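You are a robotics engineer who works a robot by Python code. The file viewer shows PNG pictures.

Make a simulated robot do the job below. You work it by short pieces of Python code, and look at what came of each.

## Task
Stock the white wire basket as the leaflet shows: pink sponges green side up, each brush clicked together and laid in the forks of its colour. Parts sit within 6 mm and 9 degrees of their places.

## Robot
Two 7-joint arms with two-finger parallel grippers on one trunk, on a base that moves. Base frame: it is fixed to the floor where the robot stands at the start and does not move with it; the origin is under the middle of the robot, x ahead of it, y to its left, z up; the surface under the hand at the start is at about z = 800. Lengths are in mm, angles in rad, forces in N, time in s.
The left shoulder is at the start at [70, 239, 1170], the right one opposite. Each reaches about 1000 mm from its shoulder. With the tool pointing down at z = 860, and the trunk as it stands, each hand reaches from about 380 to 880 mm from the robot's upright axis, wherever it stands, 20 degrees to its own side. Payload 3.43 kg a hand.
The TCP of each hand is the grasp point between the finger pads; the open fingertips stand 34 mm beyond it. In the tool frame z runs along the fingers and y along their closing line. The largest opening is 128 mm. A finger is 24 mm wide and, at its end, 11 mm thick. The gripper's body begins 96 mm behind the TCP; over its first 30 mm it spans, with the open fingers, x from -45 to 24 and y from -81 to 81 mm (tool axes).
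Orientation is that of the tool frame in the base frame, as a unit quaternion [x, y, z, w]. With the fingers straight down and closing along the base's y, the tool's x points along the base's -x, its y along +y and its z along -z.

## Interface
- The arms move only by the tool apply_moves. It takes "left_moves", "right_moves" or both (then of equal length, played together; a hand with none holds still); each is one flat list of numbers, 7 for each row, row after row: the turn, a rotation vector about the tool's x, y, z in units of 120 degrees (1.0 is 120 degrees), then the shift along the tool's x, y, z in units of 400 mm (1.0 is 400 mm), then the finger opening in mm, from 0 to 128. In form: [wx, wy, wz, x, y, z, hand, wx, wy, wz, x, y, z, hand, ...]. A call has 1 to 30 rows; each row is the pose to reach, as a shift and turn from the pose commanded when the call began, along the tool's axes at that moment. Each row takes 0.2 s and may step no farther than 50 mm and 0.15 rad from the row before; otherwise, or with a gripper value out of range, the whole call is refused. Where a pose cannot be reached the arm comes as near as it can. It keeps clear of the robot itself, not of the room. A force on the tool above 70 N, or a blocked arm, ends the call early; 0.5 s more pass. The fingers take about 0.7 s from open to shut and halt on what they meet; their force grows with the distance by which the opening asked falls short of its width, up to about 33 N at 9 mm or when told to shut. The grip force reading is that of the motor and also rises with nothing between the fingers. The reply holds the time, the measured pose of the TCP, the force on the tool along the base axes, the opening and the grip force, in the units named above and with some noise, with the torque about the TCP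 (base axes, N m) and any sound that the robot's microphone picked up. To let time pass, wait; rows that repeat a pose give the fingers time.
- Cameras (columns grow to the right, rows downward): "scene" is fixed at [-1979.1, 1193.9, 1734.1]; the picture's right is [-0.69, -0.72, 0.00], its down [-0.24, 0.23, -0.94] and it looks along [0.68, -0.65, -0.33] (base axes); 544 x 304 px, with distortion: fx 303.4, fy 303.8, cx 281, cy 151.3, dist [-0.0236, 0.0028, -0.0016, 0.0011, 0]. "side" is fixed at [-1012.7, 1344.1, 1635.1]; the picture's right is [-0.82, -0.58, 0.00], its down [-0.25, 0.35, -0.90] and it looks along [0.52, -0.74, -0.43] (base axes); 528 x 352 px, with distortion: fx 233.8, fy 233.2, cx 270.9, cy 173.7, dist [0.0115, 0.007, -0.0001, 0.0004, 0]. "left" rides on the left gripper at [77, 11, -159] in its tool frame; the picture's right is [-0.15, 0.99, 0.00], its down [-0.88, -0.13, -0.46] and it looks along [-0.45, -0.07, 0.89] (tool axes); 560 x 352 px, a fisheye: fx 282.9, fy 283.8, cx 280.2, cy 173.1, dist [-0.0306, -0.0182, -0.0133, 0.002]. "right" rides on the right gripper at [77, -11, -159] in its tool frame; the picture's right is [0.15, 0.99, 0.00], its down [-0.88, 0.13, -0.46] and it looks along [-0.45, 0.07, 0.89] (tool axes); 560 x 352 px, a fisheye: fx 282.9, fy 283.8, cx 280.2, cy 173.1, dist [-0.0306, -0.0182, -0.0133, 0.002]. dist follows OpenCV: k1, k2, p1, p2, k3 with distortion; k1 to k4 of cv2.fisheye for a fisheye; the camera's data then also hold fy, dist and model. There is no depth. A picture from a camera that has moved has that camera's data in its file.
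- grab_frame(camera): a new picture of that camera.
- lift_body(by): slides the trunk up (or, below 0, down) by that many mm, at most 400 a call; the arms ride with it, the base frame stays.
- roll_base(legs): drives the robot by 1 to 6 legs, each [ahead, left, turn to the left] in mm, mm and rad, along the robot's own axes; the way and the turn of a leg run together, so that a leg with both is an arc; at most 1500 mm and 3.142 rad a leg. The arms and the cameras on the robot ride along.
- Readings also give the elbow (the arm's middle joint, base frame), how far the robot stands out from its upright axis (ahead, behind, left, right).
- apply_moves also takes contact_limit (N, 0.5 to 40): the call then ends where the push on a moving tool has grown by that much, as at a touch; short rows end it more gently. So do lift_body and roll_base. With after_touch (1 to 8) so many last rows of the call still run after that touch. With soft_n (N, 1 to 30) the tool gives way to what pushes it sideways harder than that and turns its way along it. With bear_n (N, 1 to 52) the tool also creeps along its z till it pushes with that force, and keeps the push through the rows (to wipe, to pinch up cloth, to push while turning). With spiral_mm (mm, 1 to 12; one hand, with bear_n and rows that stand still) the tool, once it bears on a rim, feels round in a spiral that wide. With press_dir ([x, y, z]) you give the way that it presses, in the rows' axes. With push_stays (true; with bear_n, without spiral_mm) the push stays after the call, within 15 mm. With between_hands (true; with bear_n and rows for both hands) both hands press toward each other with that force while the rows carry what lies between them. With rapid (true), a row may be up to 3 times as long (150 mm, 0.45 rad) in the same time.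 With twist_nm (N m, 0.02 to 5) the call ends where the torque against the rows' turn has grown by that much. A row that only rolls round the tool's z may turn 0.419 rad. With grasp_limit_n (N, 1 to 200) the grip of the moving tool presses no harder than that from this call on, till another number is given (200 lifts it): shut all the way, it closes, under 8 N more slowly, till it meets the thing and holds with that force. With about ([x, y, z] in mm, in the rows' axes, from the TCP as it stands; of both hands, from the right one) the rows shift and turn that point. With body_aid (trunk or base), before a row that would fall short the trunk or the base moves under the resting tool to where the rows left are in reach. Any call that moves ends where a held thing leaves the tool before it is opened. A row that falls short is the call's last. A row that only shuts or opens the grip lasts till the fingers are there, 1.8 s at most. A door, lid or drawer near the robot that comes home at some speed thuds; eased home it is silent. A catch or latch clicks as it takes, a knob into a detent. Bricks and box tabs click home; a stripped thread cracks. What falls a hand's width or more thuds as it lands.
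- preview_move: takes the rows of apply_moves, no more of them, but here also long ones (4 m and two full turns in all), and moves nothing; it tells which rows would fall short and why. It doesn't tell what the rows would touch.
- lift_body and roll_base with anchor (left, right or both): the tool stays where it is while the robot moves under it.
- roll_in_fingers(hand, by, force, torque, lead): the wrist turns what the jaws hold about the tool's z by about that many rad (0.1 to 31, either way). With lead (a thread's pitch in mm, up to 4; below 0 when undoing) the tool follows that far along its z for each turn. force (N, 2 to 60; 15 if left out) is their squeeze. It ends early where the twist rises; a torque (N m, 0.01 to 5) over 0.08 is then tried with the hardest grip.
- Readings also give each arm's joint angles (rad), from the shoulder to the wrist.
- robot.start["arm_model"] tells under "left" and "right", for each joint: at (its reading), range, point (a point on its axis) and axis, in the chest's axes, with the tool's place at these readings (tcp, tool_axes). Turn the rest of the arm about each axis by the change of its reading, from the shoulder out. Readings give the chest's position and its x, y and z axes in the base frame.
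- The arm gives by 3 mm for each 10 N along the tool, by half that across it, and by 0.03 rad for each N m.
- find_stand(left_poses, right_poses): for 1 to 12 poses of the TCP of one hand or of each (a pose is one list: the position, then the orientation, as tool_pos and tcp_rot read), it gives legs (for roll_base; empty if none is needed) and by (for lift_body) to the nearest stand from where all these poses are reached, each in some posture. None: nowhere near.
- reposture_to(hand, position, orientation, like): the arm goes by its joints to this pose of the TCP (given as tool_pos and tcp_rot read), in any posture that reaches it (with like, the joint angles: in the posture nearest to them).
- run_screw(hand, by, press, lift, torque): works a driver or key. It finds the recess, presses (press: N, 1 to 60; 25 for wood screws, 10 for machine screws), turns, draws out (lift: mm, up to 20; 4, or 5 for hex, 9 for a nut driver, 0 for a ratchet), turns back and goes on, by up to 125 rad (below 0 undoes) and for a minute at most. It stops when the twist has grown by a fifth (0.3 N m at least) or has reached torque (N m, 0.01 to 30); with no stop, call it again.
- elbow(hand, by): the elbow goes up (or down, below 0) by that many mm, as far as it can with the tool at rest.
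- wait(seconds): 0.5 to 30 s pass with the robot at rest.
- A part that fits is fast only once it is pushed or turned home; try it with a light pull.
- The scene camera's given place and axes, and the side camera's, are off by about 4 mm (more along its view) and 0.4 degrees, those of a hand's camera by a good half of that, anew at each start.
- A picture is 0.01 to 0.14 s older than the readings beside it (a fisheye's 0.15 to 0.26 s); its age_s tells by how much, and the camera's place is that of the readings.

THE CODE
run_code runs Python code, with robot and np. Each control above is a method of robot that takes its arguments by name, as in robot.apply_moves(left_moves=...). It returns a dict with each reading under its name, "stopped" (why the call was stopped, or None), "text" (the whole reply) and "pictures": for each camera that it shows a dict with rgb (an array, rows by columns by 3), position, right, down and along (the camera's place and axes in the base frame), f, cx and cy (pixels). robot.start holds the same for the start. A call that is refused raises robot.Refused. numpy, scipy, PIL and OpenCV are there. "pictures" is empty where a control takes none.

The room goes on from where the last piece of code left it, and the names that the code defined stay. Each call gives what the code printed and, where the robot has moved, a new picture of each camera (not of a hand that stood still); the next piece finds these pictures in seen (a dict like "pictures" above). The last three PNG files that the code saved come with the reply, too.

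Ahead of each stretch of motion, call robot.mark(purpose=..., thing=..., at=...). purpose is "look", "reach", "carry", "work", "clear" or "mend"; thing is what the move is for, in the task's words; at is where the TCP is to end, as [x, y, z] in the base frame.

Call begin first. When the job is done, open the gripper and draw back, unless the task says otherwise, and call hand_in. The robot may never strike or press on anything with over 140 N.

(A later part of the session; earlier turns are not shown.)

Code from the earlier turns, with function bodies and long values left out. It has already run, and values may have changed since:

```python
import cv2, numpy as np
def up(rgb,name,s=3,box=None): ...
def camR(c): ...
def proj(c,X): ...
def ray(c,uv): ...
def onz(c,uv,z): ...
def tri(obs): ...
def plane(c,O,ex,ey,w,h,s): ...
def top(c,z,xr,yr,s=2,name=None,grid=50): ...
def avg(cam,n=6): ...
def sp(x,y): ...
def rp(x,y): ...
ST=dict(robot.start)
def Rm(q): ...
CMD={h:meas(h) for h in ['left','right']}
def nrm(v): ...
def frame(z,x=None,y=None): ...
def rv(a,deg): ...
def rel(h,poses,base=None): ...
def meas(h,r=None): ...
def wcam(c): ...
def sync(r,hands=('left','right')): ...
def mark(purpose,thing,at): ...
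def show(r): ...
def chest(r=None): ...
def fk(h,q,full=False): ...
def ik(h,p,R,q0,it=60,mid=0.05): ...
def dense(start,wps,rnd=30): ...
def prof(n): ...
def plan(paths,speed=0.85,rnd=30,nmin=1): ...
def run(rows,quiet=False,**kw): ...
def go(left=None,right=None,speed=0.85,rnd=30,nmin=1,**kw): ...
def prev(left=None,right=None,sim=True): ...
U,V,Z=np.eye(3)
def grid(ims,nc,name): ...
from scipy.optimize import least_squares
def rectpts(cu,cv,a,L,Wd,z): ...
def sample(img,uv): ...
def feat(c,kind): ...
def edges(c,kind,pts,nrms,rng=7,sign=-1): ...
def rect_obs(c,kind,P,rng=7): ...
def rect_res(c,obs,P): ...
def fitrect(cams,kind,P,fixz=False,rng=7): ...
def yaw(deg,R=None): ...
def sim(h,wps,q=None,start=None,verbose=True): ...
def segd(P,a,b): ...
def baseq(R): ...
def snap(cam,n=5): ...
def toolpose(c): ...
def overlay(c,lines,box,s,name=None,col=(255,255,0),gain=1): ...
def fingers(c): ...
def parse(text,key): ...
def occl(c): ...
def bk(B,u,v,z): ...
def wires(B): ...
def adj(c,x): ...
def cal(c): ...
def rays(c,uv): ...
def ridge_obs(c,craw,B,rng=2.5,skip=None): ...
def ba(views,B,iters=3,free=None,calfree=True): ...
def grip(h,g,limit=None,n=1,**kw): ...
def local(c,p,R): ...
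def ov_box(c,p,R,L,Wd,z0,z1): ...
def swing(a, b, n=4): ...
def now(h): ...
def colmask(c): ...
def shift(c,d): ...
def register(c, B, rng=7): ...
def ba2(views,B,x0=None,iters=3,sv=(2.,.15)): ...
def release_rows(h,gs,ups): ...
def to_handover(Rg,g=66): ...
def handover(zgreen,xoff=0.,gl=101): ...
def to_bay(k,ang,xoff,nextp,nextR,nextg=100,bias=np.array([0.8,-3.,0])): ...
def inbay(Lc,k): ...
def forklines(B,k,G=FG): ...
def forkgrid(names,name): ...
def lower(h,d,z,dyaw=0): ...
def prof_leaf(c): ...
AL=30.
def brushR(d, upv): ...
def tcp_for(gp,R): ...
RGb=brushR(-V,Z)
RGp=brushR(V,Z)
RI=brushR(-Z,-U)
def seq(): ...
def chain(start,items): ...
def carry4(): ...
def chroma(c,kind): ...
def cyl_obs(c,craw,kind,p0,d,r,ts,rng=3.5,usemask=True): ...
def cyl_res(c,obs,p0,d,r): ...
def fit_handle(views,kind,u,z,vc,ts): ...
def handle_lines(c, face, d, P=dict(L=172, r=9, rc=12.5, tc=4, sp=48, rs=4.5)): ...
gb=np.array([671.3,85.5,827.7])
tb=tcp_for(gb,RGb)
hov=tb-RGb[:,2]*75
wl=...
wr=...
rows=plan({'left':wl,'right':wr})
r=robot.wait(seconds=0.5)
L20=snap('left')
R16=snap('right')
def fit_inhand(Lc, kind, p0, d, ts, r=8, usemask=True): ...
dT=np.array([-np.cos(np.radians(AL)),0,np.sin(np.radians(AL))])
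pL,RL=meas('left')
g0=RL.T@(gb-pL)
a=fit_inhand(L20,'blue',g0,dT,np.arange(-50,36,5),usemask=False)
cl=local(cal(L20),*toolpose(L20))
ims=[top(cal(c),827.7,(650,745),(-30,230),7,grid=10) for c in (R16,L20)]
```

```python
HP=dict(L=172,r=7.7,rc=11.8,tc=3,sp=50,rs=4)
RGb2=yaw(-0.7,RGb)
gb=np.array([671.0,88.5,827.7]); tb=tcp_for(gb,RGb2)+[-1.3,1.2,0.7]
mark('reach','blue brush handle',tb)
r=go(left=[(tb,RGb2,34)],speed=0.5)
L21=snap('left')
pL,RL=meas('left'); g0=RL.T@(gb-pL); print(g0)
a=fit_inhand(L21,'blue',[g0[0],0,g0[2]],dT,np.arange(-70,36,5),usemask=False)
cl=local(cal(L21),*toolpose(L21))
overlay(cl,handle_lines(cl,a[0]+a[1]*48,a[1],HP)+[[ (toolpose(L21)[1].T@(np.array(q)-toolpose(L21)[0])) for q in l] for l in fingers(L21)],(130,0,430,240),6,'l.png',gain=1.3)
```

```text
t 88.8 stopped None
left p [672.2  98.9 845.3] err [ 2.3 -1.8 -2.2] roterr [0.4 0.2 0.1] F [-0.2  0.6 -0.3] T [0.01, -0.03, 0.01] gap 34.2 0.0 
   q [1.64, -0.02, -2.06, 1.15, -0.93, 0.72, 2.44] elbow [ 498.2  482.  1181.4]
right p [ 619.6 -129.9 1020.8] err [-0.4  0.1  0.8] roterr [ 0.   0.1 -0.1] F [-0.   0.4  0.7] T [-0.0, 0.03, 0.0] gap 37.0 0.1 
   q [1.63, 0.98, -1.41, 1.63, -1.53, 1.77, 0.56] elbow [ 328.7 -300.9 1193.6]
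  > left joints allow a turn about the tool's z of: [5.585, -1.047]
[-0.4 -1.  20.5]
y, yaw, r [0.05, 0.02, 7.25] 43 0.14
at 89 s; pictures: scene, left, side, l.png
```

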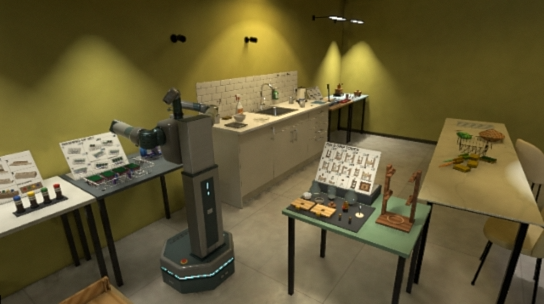

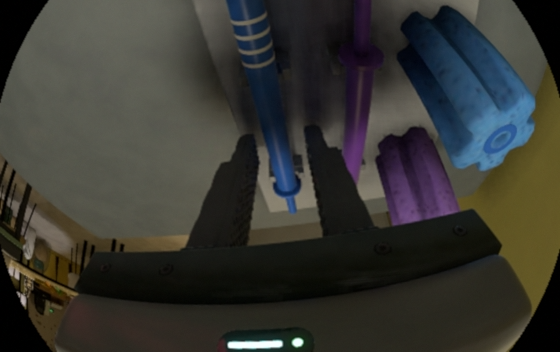

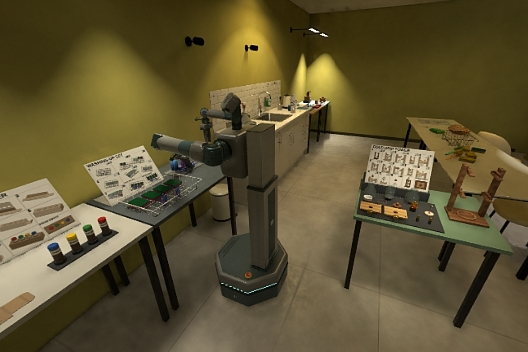

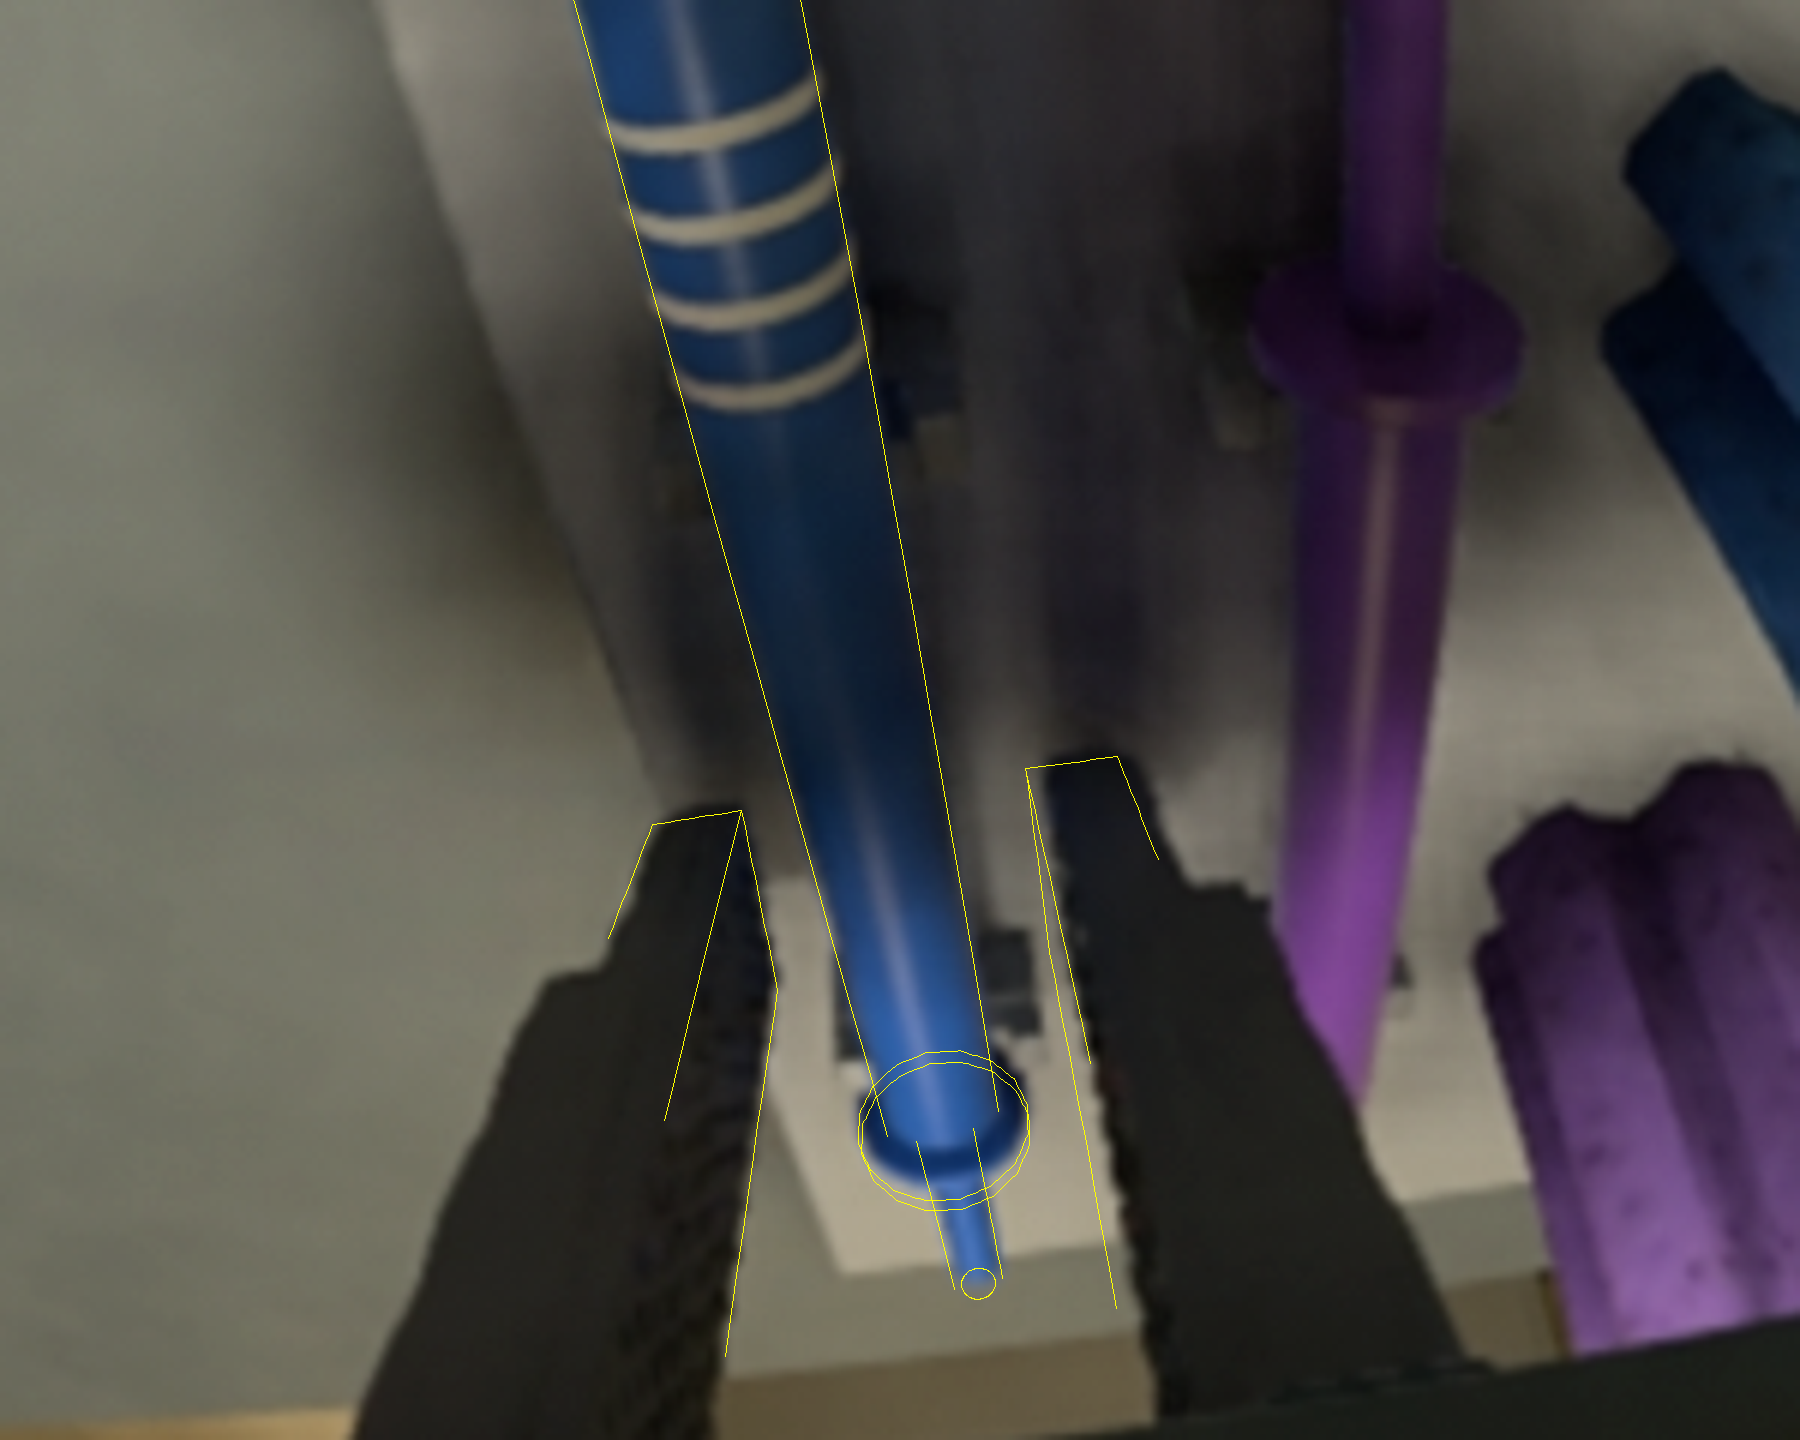

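```python
mark('reach','blue brush handle',tb)
r=run({'left':[(tb+[-0.7,0,0],RGb2,0)]})
r=robot.wait(seconds=0.5); ST.update(r); show(r)
L22=snap('left'); pick_b=meas('left')
def rings(face,d,c,r=7.8):
    n=np.array([0,1.,0]); b=np.cross(d,n); b=b if b@(c['position']-face)>0 else -b
    return [[face-d*s+r*(np.cos(a)*n+np.sin(a)*b) for a in np.linspace(0,np.pi,9)] for s in (126,134.2,142.4,150.6)]
pL,RL=pick_b; g0=RL.T@(gb-pL); print(g0)
a=fit_inhand(L22,'blue',[g0[0],0,g0[2]],dT,np.r_[np.arange(-70,-25,4),np.arange(20,40,4)],usemask=False)
cl=local(cal(L22),*toolpose(L22))
overlay(cl,handle_lines(cl,a[0]+a[1]*48,a[1],HP)+rings(a[0]+a[1]*48,a[1],cl),(130,0,430,240),6,'l.png',gain=1.3)
```

```text
t 89.4 stopped None
left p [670.6 100.4 846.4] err [ 1.5 -0.3 -1.1] roterr [-0.2  0.1  0. ] F [ 0.3 -1.4  0.7] T [-0.02, 0.01, -0.04] gap 14.4 33.5 
   q [1.64, -0.01, -2.06, 1.16, -0.93, 0.7, 2.44] elbow [ 499.   486.7 1182.7]
right p [ 619.7 -129.7 1020.8] err [-0.3  0.3  0.8] roterr [ 0.   0.1 -0.1] F [-0.5 -0.4  0.1] T [0.01, -0.0, -0.01] gap 37.0 0.1 
   q [1.63, 0.98, -1.41, 1.63, -1.53, 1.77, 0.56] elbow [ 328.7 -300.9 1193.6]
  > left joints allow a turn about the tool's z of: [5.585, -1.047]
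t 89.9 stopped None
left p [670.6 100.4 846.5] err [ 1.5 -0.3 -1. ] roterr [-0.2  0.1  0. ] F [-0.1 -0.5  0.8] T [0.05, -0.0, 0.01] gap 14.3 33.2 
   q [1.64, -0.01, -2.06, 1.16, -0.93, 0.7, 2.44] elbow [ 499.   486.7 1182.7]
right p [ 619.7 -129.8 1020.7] err [-0.3  0.2  0.7] roterr [ 0.   0.1 -0.1] F [-0.6  0.2  0. ] T [0.0, -0.03, -0.01] gap 37.0 0.1 
   q [1.63, 0.98, -1.41, 1.63, -1.53, 1.77, 0.56] elbow [ 328.7 -300.9 1193.6]
[-0.8  0.6 22.2]
y, yaw, r [0.42, -0.43, 7.45] 31 0.4
at 90 s; pictures: scene, left, side, l.png
```

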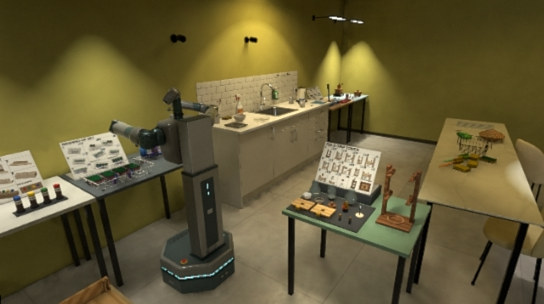

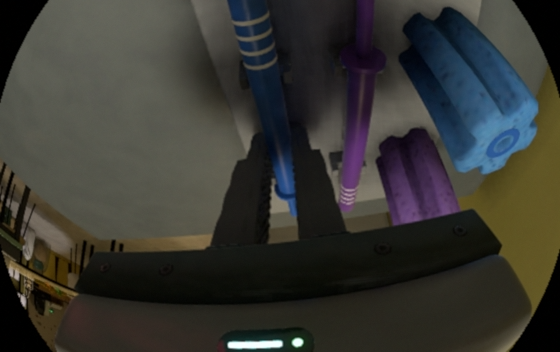

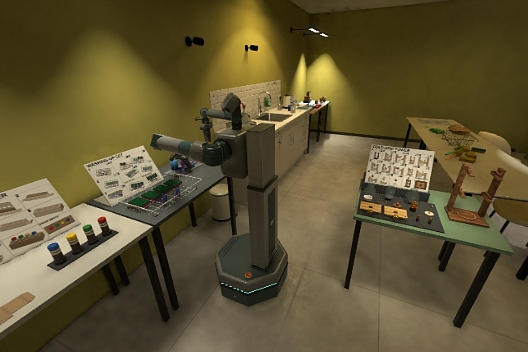

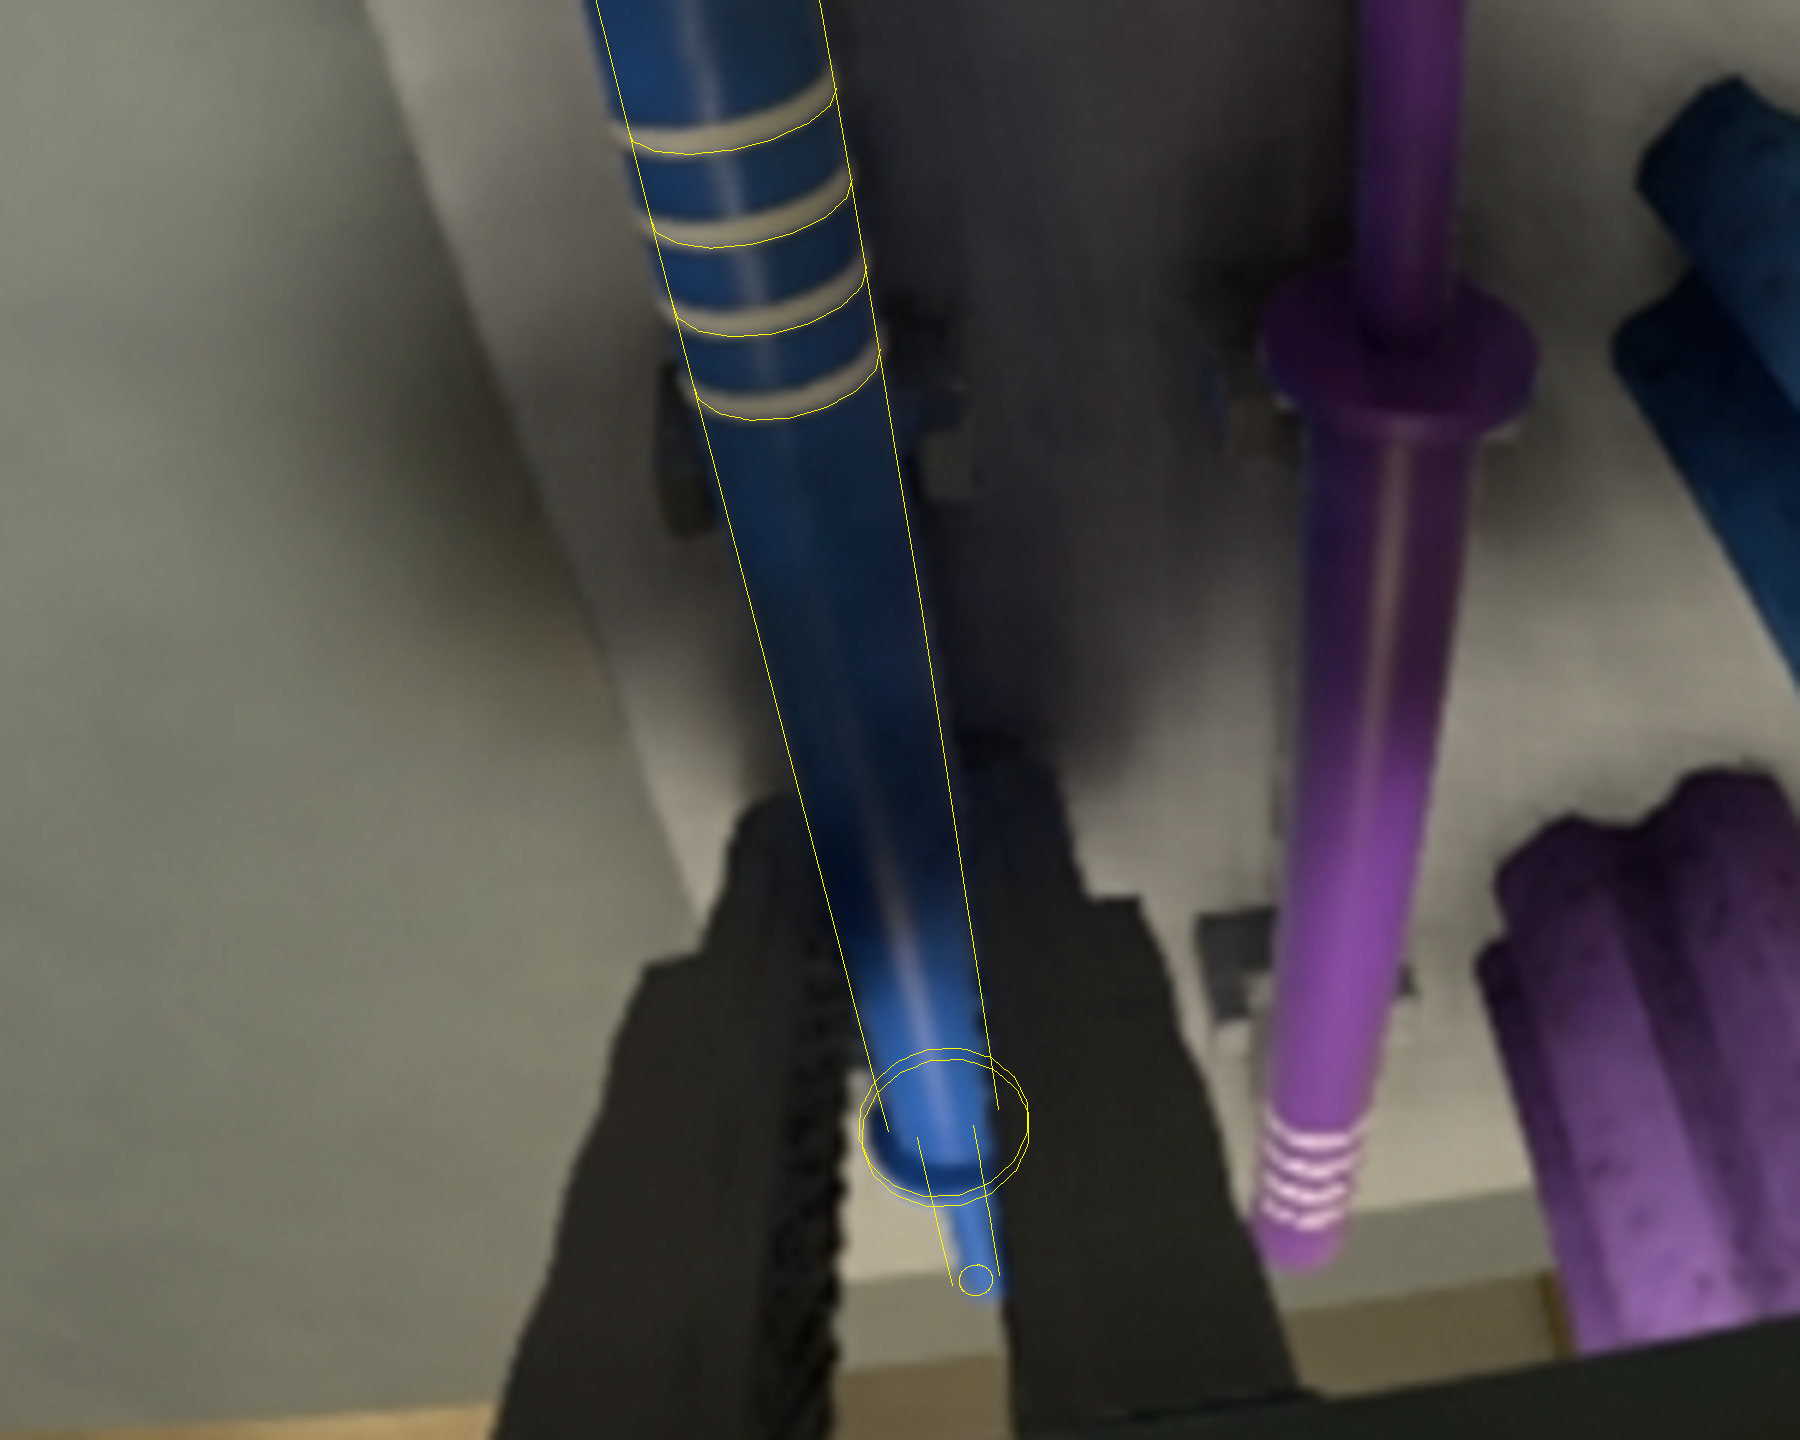

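```python
SB=np.array([781.8,153.2,885.]); SPp=np.array([779.2,41.5,885.])
TIPb=np.array([-0.3,0,22.2])+dT*98   # tip in the left tool
def tcp_tip(tip,R,T): return np.array(tip,float)-R@T
pI=tcp_tip(SB+[0,0,14],RI,TIPb); print(pI)
p0=CMD['left'][0]
wl=chain(now('left'),[(p0+[0,0,85],RGb2,0),(pI+[-10,5,35],RI,0,4),(pI,RI,0)])
wr=chain(now('right'),[([680,-130,1015],frame(-Z+0.2*V,x=U-V),70,2),([724,-100,1005],RGp,100,2),([728,-8,978],RGp,110)])
sim('left',wl); sim('right',wr); prev(left=wl,right=wr,sim=False)
rows=plan({'left':wl,'right':wr},speed=0.8)
def hand_pts(p,R,g):
    o=[[x,s*(g/2+y),z] for x in(-12,12) for s in(-1,1) for y,z in[(0,34),(11,34),(22,0),(25,-50)]]+[[x,y,z] for x in(-45,24) for y in(-81,0,81) for z in(-96,-150)]+[[100,y,-150] for y in(-30,30)]
    return p+np.array(o)@R.T
from scipy.spatial.distance import cdist
for a,b in zip(rows['left'],rows['right']):
    A=np.vstack([hand_pts(*a),[a[0]+a[1]@(TIPb-dT*s) for s in range(0,222,20)]])
    print(int(cdist(A,hand_pts(*b)).min()),(a[0]+a[1]@TIPb).round(),end=' | ')
```

```text
[ 762.7  153.2 1008.4]
left [669.1 100.7 932.5] [1.76, 0.02, -2.01, 1.22, -0.9, 0.79, 2.48] err 0.0 margin 0.41 maxstep 0.06 elbow [ 497.5  491.7 1236.6]
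left [690.  115.1 960.2] [1.9, 0.02, -2.11, 1.4, -1.26, 0.64, 2.45] err 0.0 margin 0.42 maxstep 0.10 elbow [ 484.7  491.1 1293.8]
left [710.9 129.4 987.9] [1.98, -0.0, -2.14, 1.51, -1.74, 0.7, 2.48] err 0.0 margin 0.39 maxstep 0.13 elbow [ 473.9  481.4 1324. ]
left [ 731.8  143.8 1015.6] [1.97, -0.02, -2.09, 1.57, -2.08, 0.95, 2.29] err 0.0 margin 0.38 maxstep 0.09 elbow [ 473.8  472.1 1322.2]
left [ 752.7  158.2 1043.4] [1.97, -0.09, -2.12, 1.56, -2.27, 1.18, 1.99] err 0.0 margin 0.31 maxstep 0.08 elbow [ 470.6  445.9 1321.3]
left [ 762.7  153.2 1008.4] [1.89, -0.1, -2.13, 1.51, -2.34, 1.19, 1.99] err 0.0 margin 0.30 maxstep 0.08 elbow [ 480.9  440.5 1287.2]
right [ 650.  -130.  1017.5] [1.66, 0.94, -1.49, 1.48, -1.45, 1.68, 0.89] err 0.0 margin 0.27 maxstep 0.11 elbow [ 347.9 -294.4 1196.4]
right [ 680. -130. 1015.] [1.68, 0.9, -1.53, 1.32, -1.36, 1.62, 1.21] err 0.0 margin 0.34 maxstep 0.11 elbow [ 362.  -281.7 1200.3]
right [ 702. -115. 1010.] [1.65, 0.86, -1.54, 1.18, -1.22, 1.56, 1.51] err 0.0 margin 0.40 maxstep 0.10 elbow [ 373.8 -271.  1194.4]
right [ 724. -100. 1005.] [1.62, 0.81, -1.54, 1.03, -1.07, 1.53, 1.79] err 0.0 margin 0.45 maxstep 0.10 elbow [ 388.9 -255.9 1185.1]
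right [728.  -8. 978.] [1.59, 0.75, -1.56, 1.17, -1.09, 1.39, 1.95] err 0.0 margin 0.55 maxstep 0.09 elbow [ 407.7 -234.2 1174.4]
21 rows: every row is in reach
168 [668.  -9. 848.] | 134 [668.  -9. 888.] | 116 [668.  -6. 915.] | 116 [668.  -1. 917.] | 115 [669.   3. 919.] | 115 [670.   8. 921.] | 118 [672.  14. 921.] | 124 [675.  21. 920.] | 132 [678.  28. 919.] | 139 [683.  36. 918.] | 145 [688.  44. 917.] | 153 [694.  53. 916.] | 161 [701.  64. 914.] | 170 [709.  75. 914.] | 179 [717.  86. 914.] | 185 [727.  98. 915.] | 182 [736. 112. 917.] | 169 [746. 125. 921.] | 143 [756. 139. 925.] | 118 [768. 152. 929.] | 91 [779. 155. 910.] | 77 [782. 153. 899.] |
at 90 s; pictures: scene, side
```

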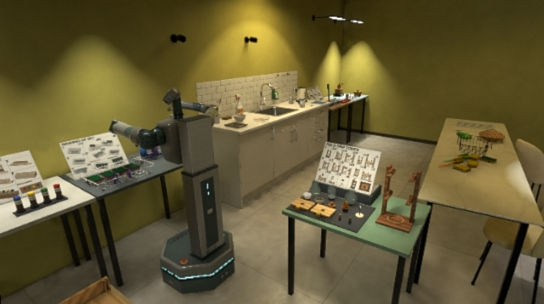

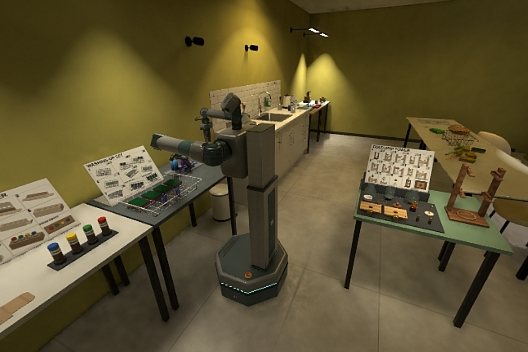

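```python
mark('carry','blue brush handle',pI)
r=run(rows,quiet=True)
r=robot.wait(seconds=0.5); ST.update(r); show(r)
L23=snap('left',8); R17=snap('right',8)
def sock_lines(S): return [[S+r*np.array([np.cos(a),np.sin(a),0]) for a in np.linspace(0,2*np.pi,25)] for r in (11,7)]
def two_views(Lc,Rc,h,TIP,S,name='g1.png',d=None):
    p,R=meas(h); tip=p+R@TIP; d=R@dT if d is None else d; ims=[]
    for c in (cal(Lc),cal(Rc)):
        uv=proj(c,S+[0,0,15]); x,y=int(uv[0]),int(uv[1])
        ims.append(overlay(c,handle_lines(c,tip-d*50,d,HP)+sock_lines(S),(x-37,y-50,x+37,y+50),12,gain=1.2)); print('box',x-37,y-50)
    grid(ims,2,name); print('tip by reading',tip)
two_views(L23,R17,'left',TIPb,SB)
```

```text
t 95.4 stopped None
left p [ 762.   149.5 1008. ] err [-0.7 -3.7 -0.4] roterr [ 0.2  0.3 -0.1] F [-0.  -0.6  0. ] T [0.01, -0.03, 0.03] gap 14.3 32.3 
   q [1.94, -0.14, -2.19, 1.5, -2.28, 1.14, 2.03] elbow [ 468.8  427.5 1303.6]
right p [728.3  -5.9 979.3] err [0.3 2.1 1.3] roterr [-0.1  0.   0.2] F [ 0.3 -0.1 -1.2] T [-0.02, -0.01, 0.01] gap 109.7 0.1 
   q [1.49, 0.75, -1.36, 1.19, -1.22, 1.47, 2.0] elbow [ 403.8 -229.9 1150.3]
box 252 160
box 189 128
tip by reading [780.5 149.9 898.5]
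at 95 s; pictures: scene, right, left, side, g1.png
```

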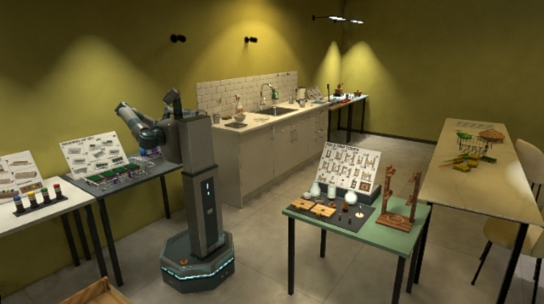

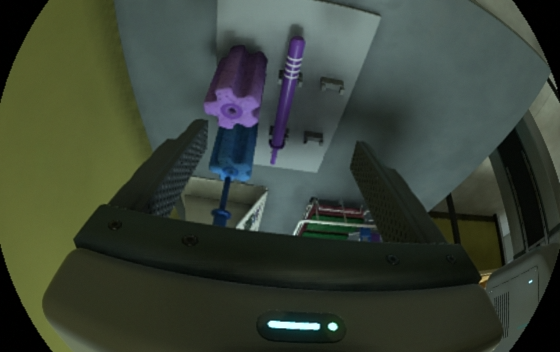

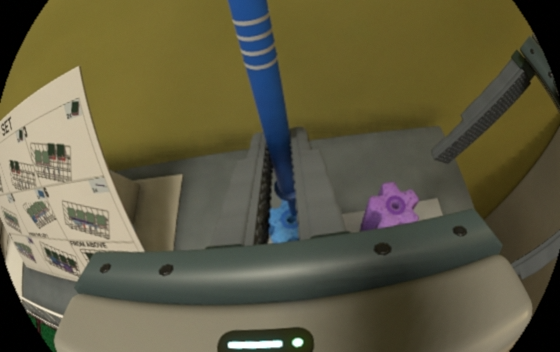

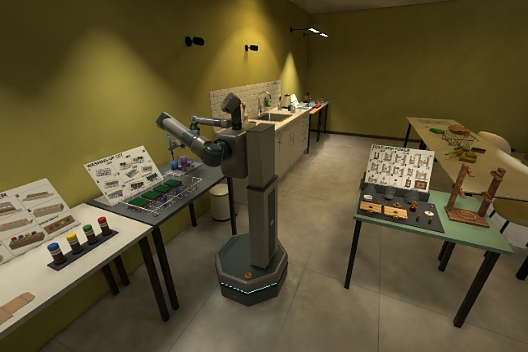

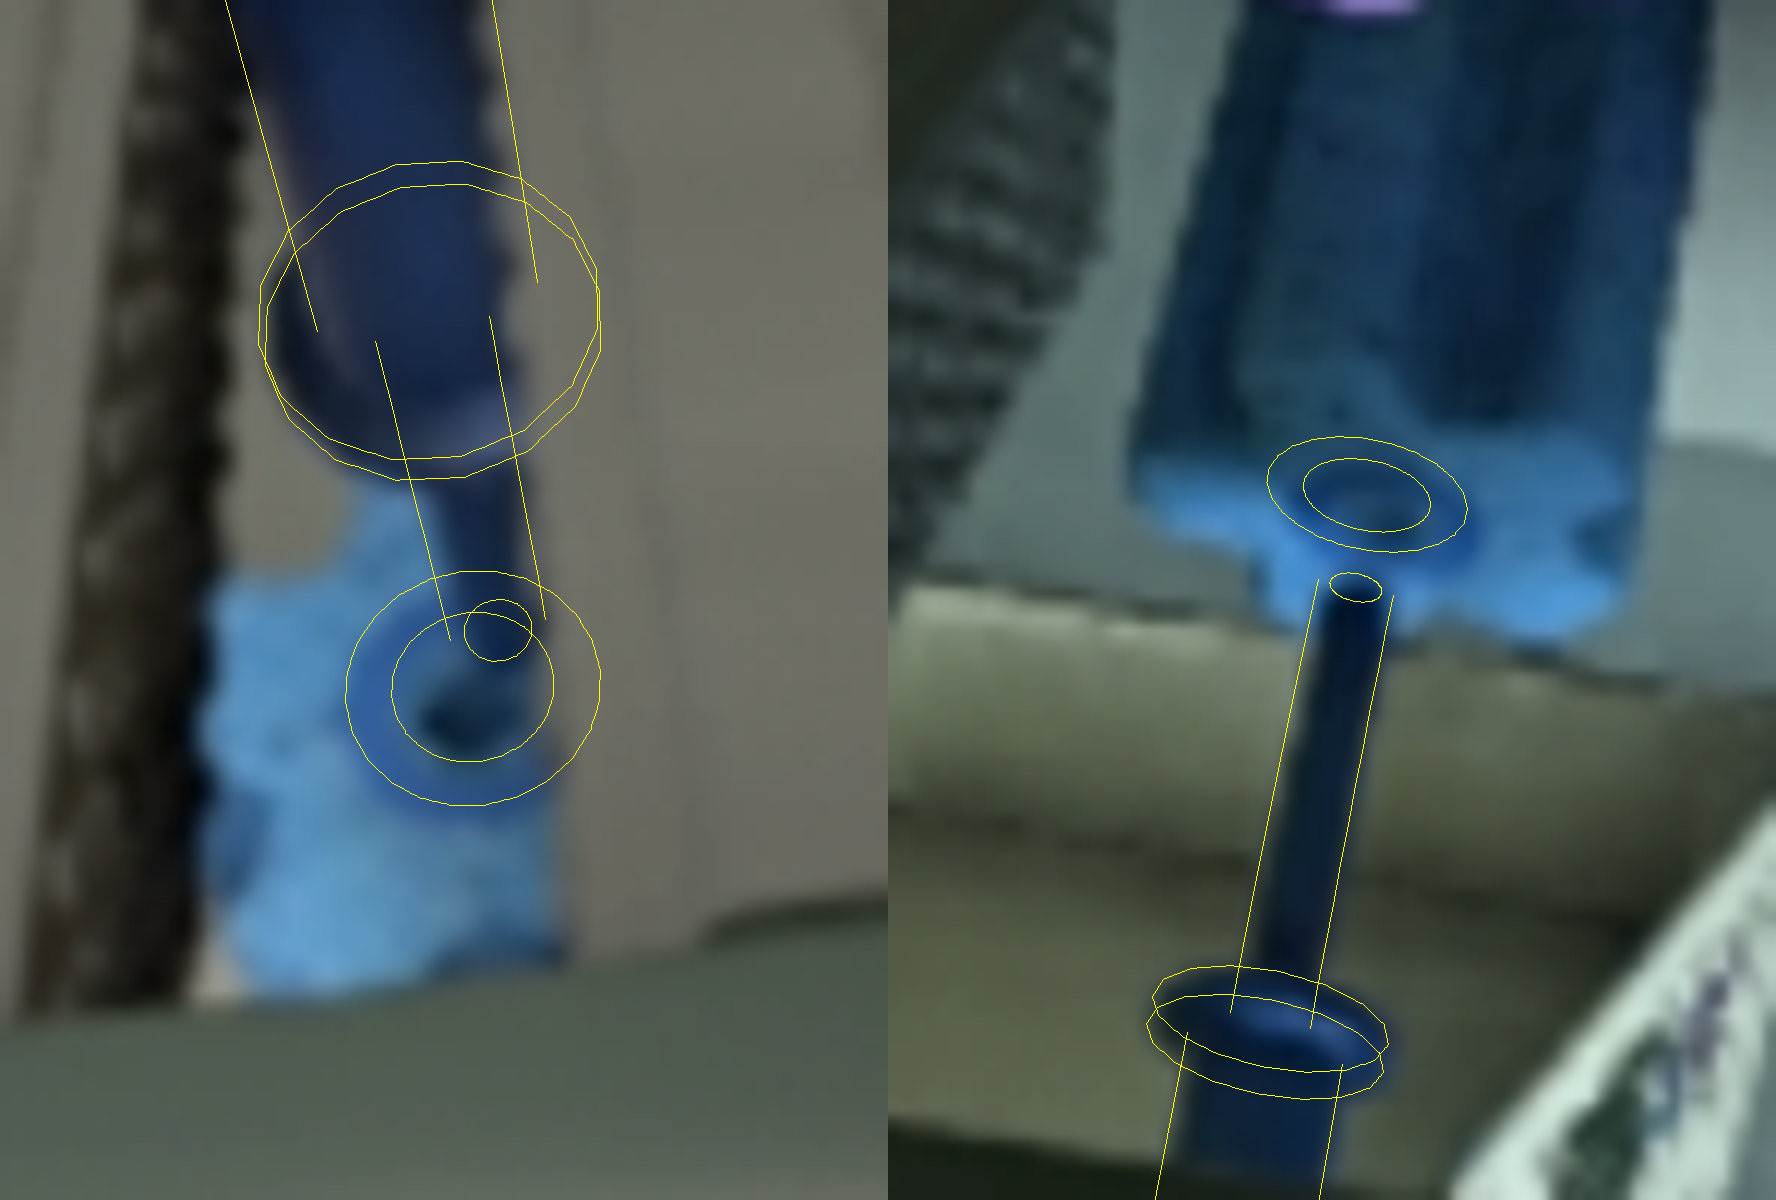

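```python
X,e=tri([(cal(L23),(252+473/12-.5,160+703/12-.5)),(cal(R17),(189+(1376-888)/12-.5,128+518/12-.5))]); print(X,e)
SB=X.copy()
p,R=meas('left'); tip=p+R@TIPb
d=SB+[0,0,3]-tip; print(d)
p1=CMD['left'][0]+d
mark('work','blue brush',p1)
r=run({'left':[(CMD['left'][0]+d*[.9,.9,.5],RI,0),(p1,RI,0)]},quiet=True)
r=robot.wait(seconds=0.5); ST.update(r); show(r)
L24=snap('left',8); R18=snap('right',8)
two_views(L24,R18,'left',TIPb,SB)
```

```text
[779.8 153.3 887.3] [[-0.2, -0.5], [0.4, -0.1]]
[-0.7  3.4 -8.2]
t 96.7 stopped None
left p [762.4 154.5 999.7] err [ 0.3 -2.2 -0.4] roterr [ 0.2  0.1 -0.1] F [ 0.  -0.4 -0.1] T [-0.02, 0.04, 0.0] gap 14.3 33.2 
   q [1.93, -0.13, -2.19, 1.51, -2.3, 1.14, 2.04] elbow [ 470.7  431.3 1298.6]
right p [728.2  -6.1 979.3] err [0.2 1.9 1.3] roterr [-0.1  0.   0.2] F [0.7 0.4 0.1] T [0.04, 0.01, 0.01] gap 109.7 0.0 
   q [1.49, 0.75, -1.36, 1.19, -1.22, 1.47, 2.0] elbow [ 403.8 -229.9 1150.3]
box 255 159
box 190 130
tip by reading [781.2 154.8 890.3]
at 97 s; pictures: scene, left, side, g1.png
```

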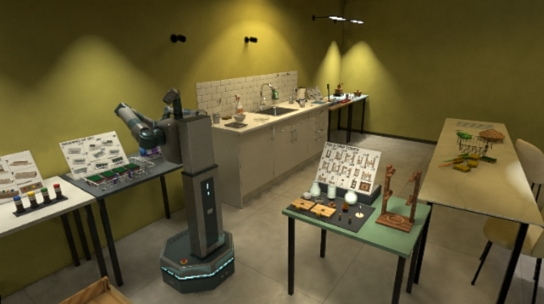

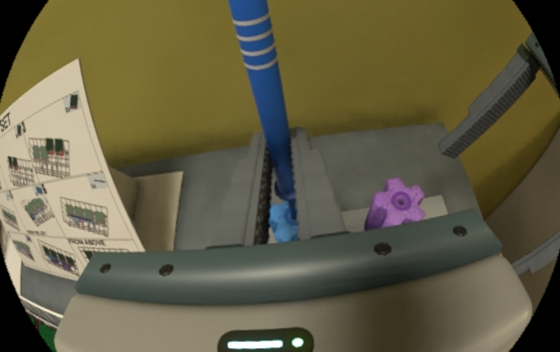

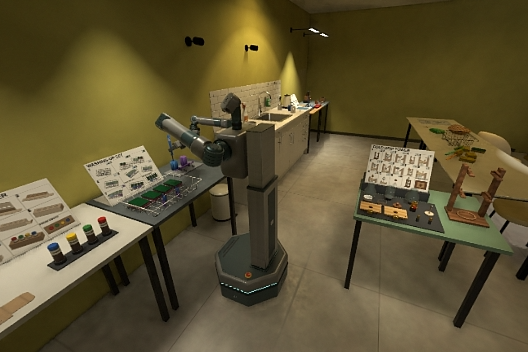

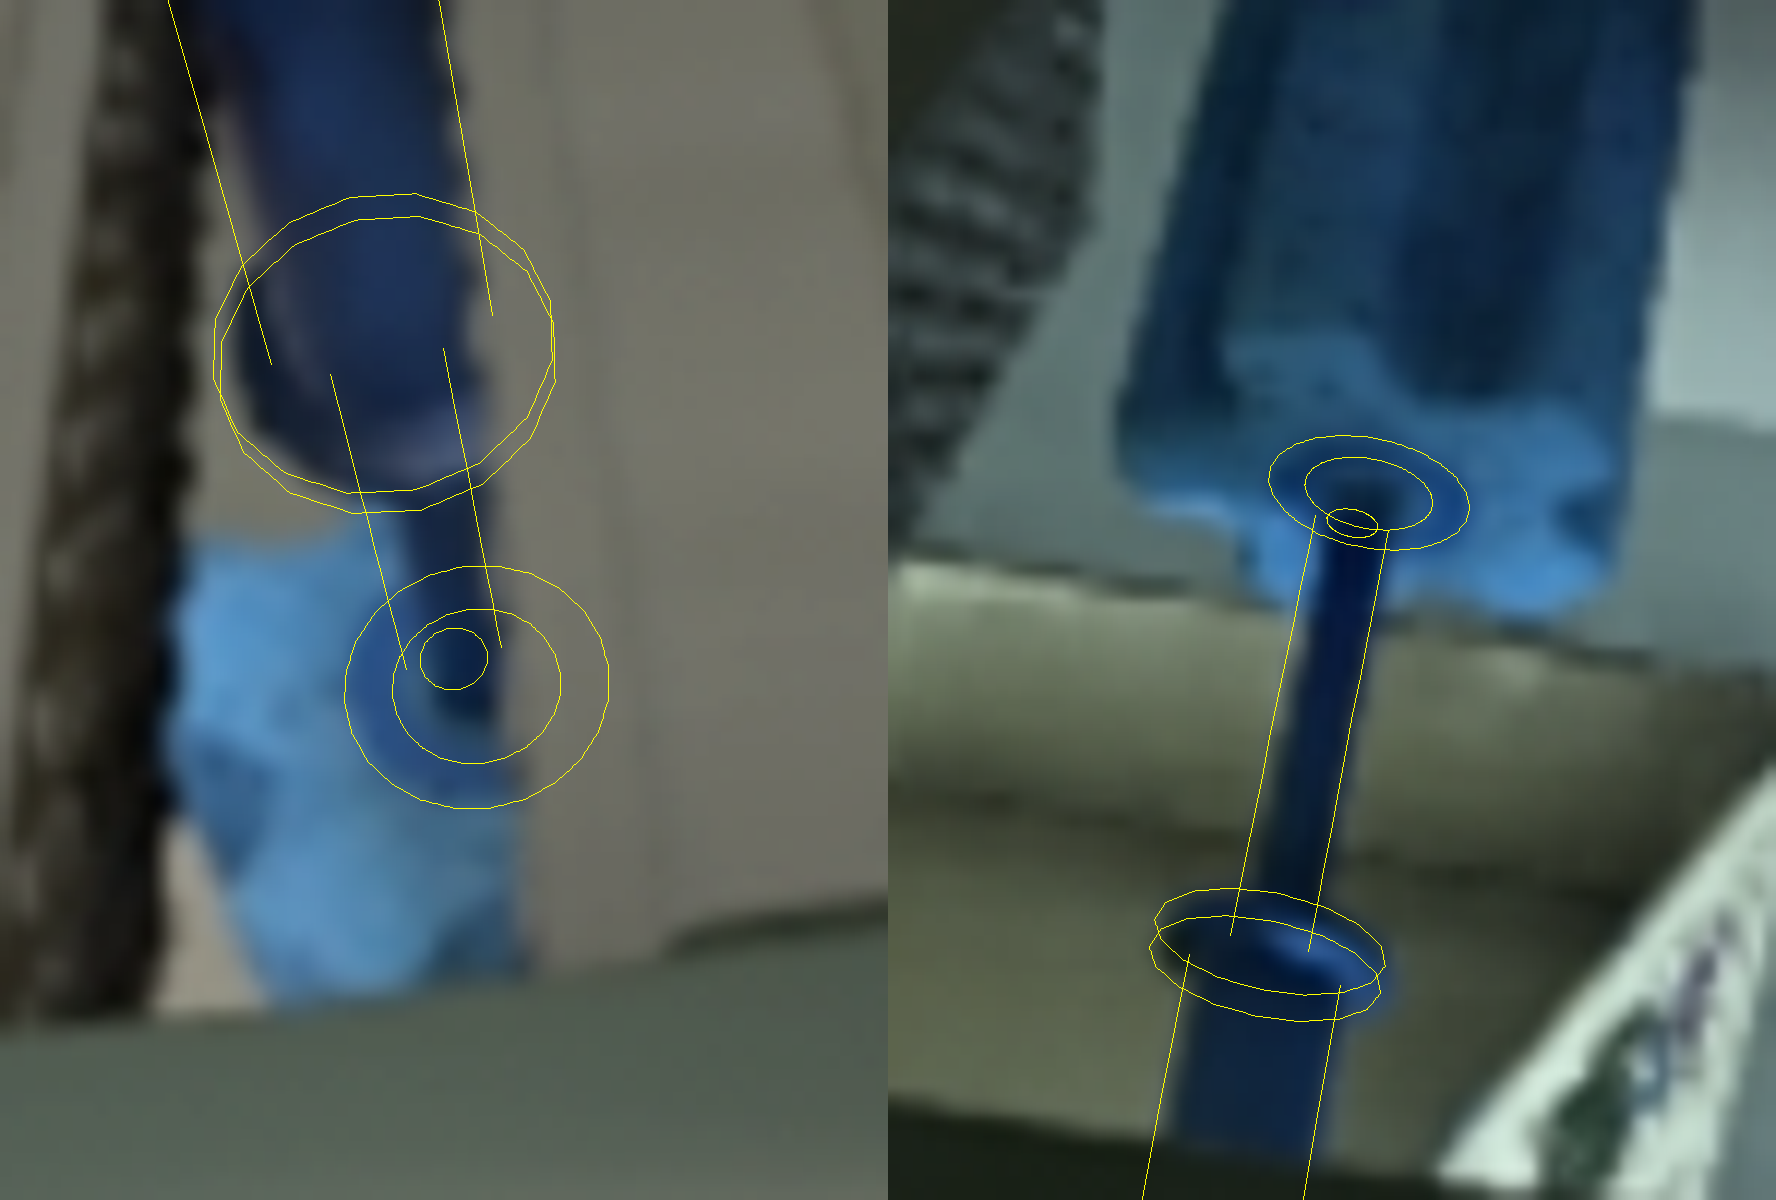

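```python
p0=CMD['left'][0].copy(); p1=p0+[-0.8,-1.0,0]
mark('work','blue brush',p1-[0,0,53])
rows=[(p1-[0,0,z],RI,0) for z in (2,6,11,17,24,31,38,44,49,53)]
r=run({'left':rows},contact_limit=8)
L25=snap('left',5); R19=snap('right',5)
two_views(L25,R19,'left',TIPb,SB)
```

```text
t 99.4 stopped stopped in row 9 (left hand): the force on the tool changed by as much as was asked; the commanded pose now lies on the row's line, as far along as the tool got
left p [763.6 153.4 965.1] err [ 2.3 -2.2 18. ] roterr [ 0.3  0.1 -0.2] F [-0.4  0.3 -0.6] T [0.0, -0.03, -0.04] gap 14.3 33.7 
   q [1.83, -0.13, -2.17, 1.49, -2.4, 1.19, 2.04] elbow [ 485.7  434.  1263.2]
right p [728.4  -6.2 979.1] err [0.4 1.8 1.1] roterr [-0.1  0.   0.2] F [ 0.4  0.  -0.4] T [0.01, -0.01, 0.01] gap 109.7 0.0 
   q [1.49, 0.75, -1.36, 1.19, -1.22, 1.47, 2.0] elbow [ 404.1 -230.6 1150.3]
  > left joints allow a turn about the tool's z of: [5.236, -1.571]
  > stopped in row 9 (left hand): the force on the tool changed by as much as was asked; the commanded pose now lies on the row's line, as far along as the tool got
box 250 140
box 190 130
tip by reading [782.4 154.  855.7]
at 99 s; pictures: scene, left, side, g1.png
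```

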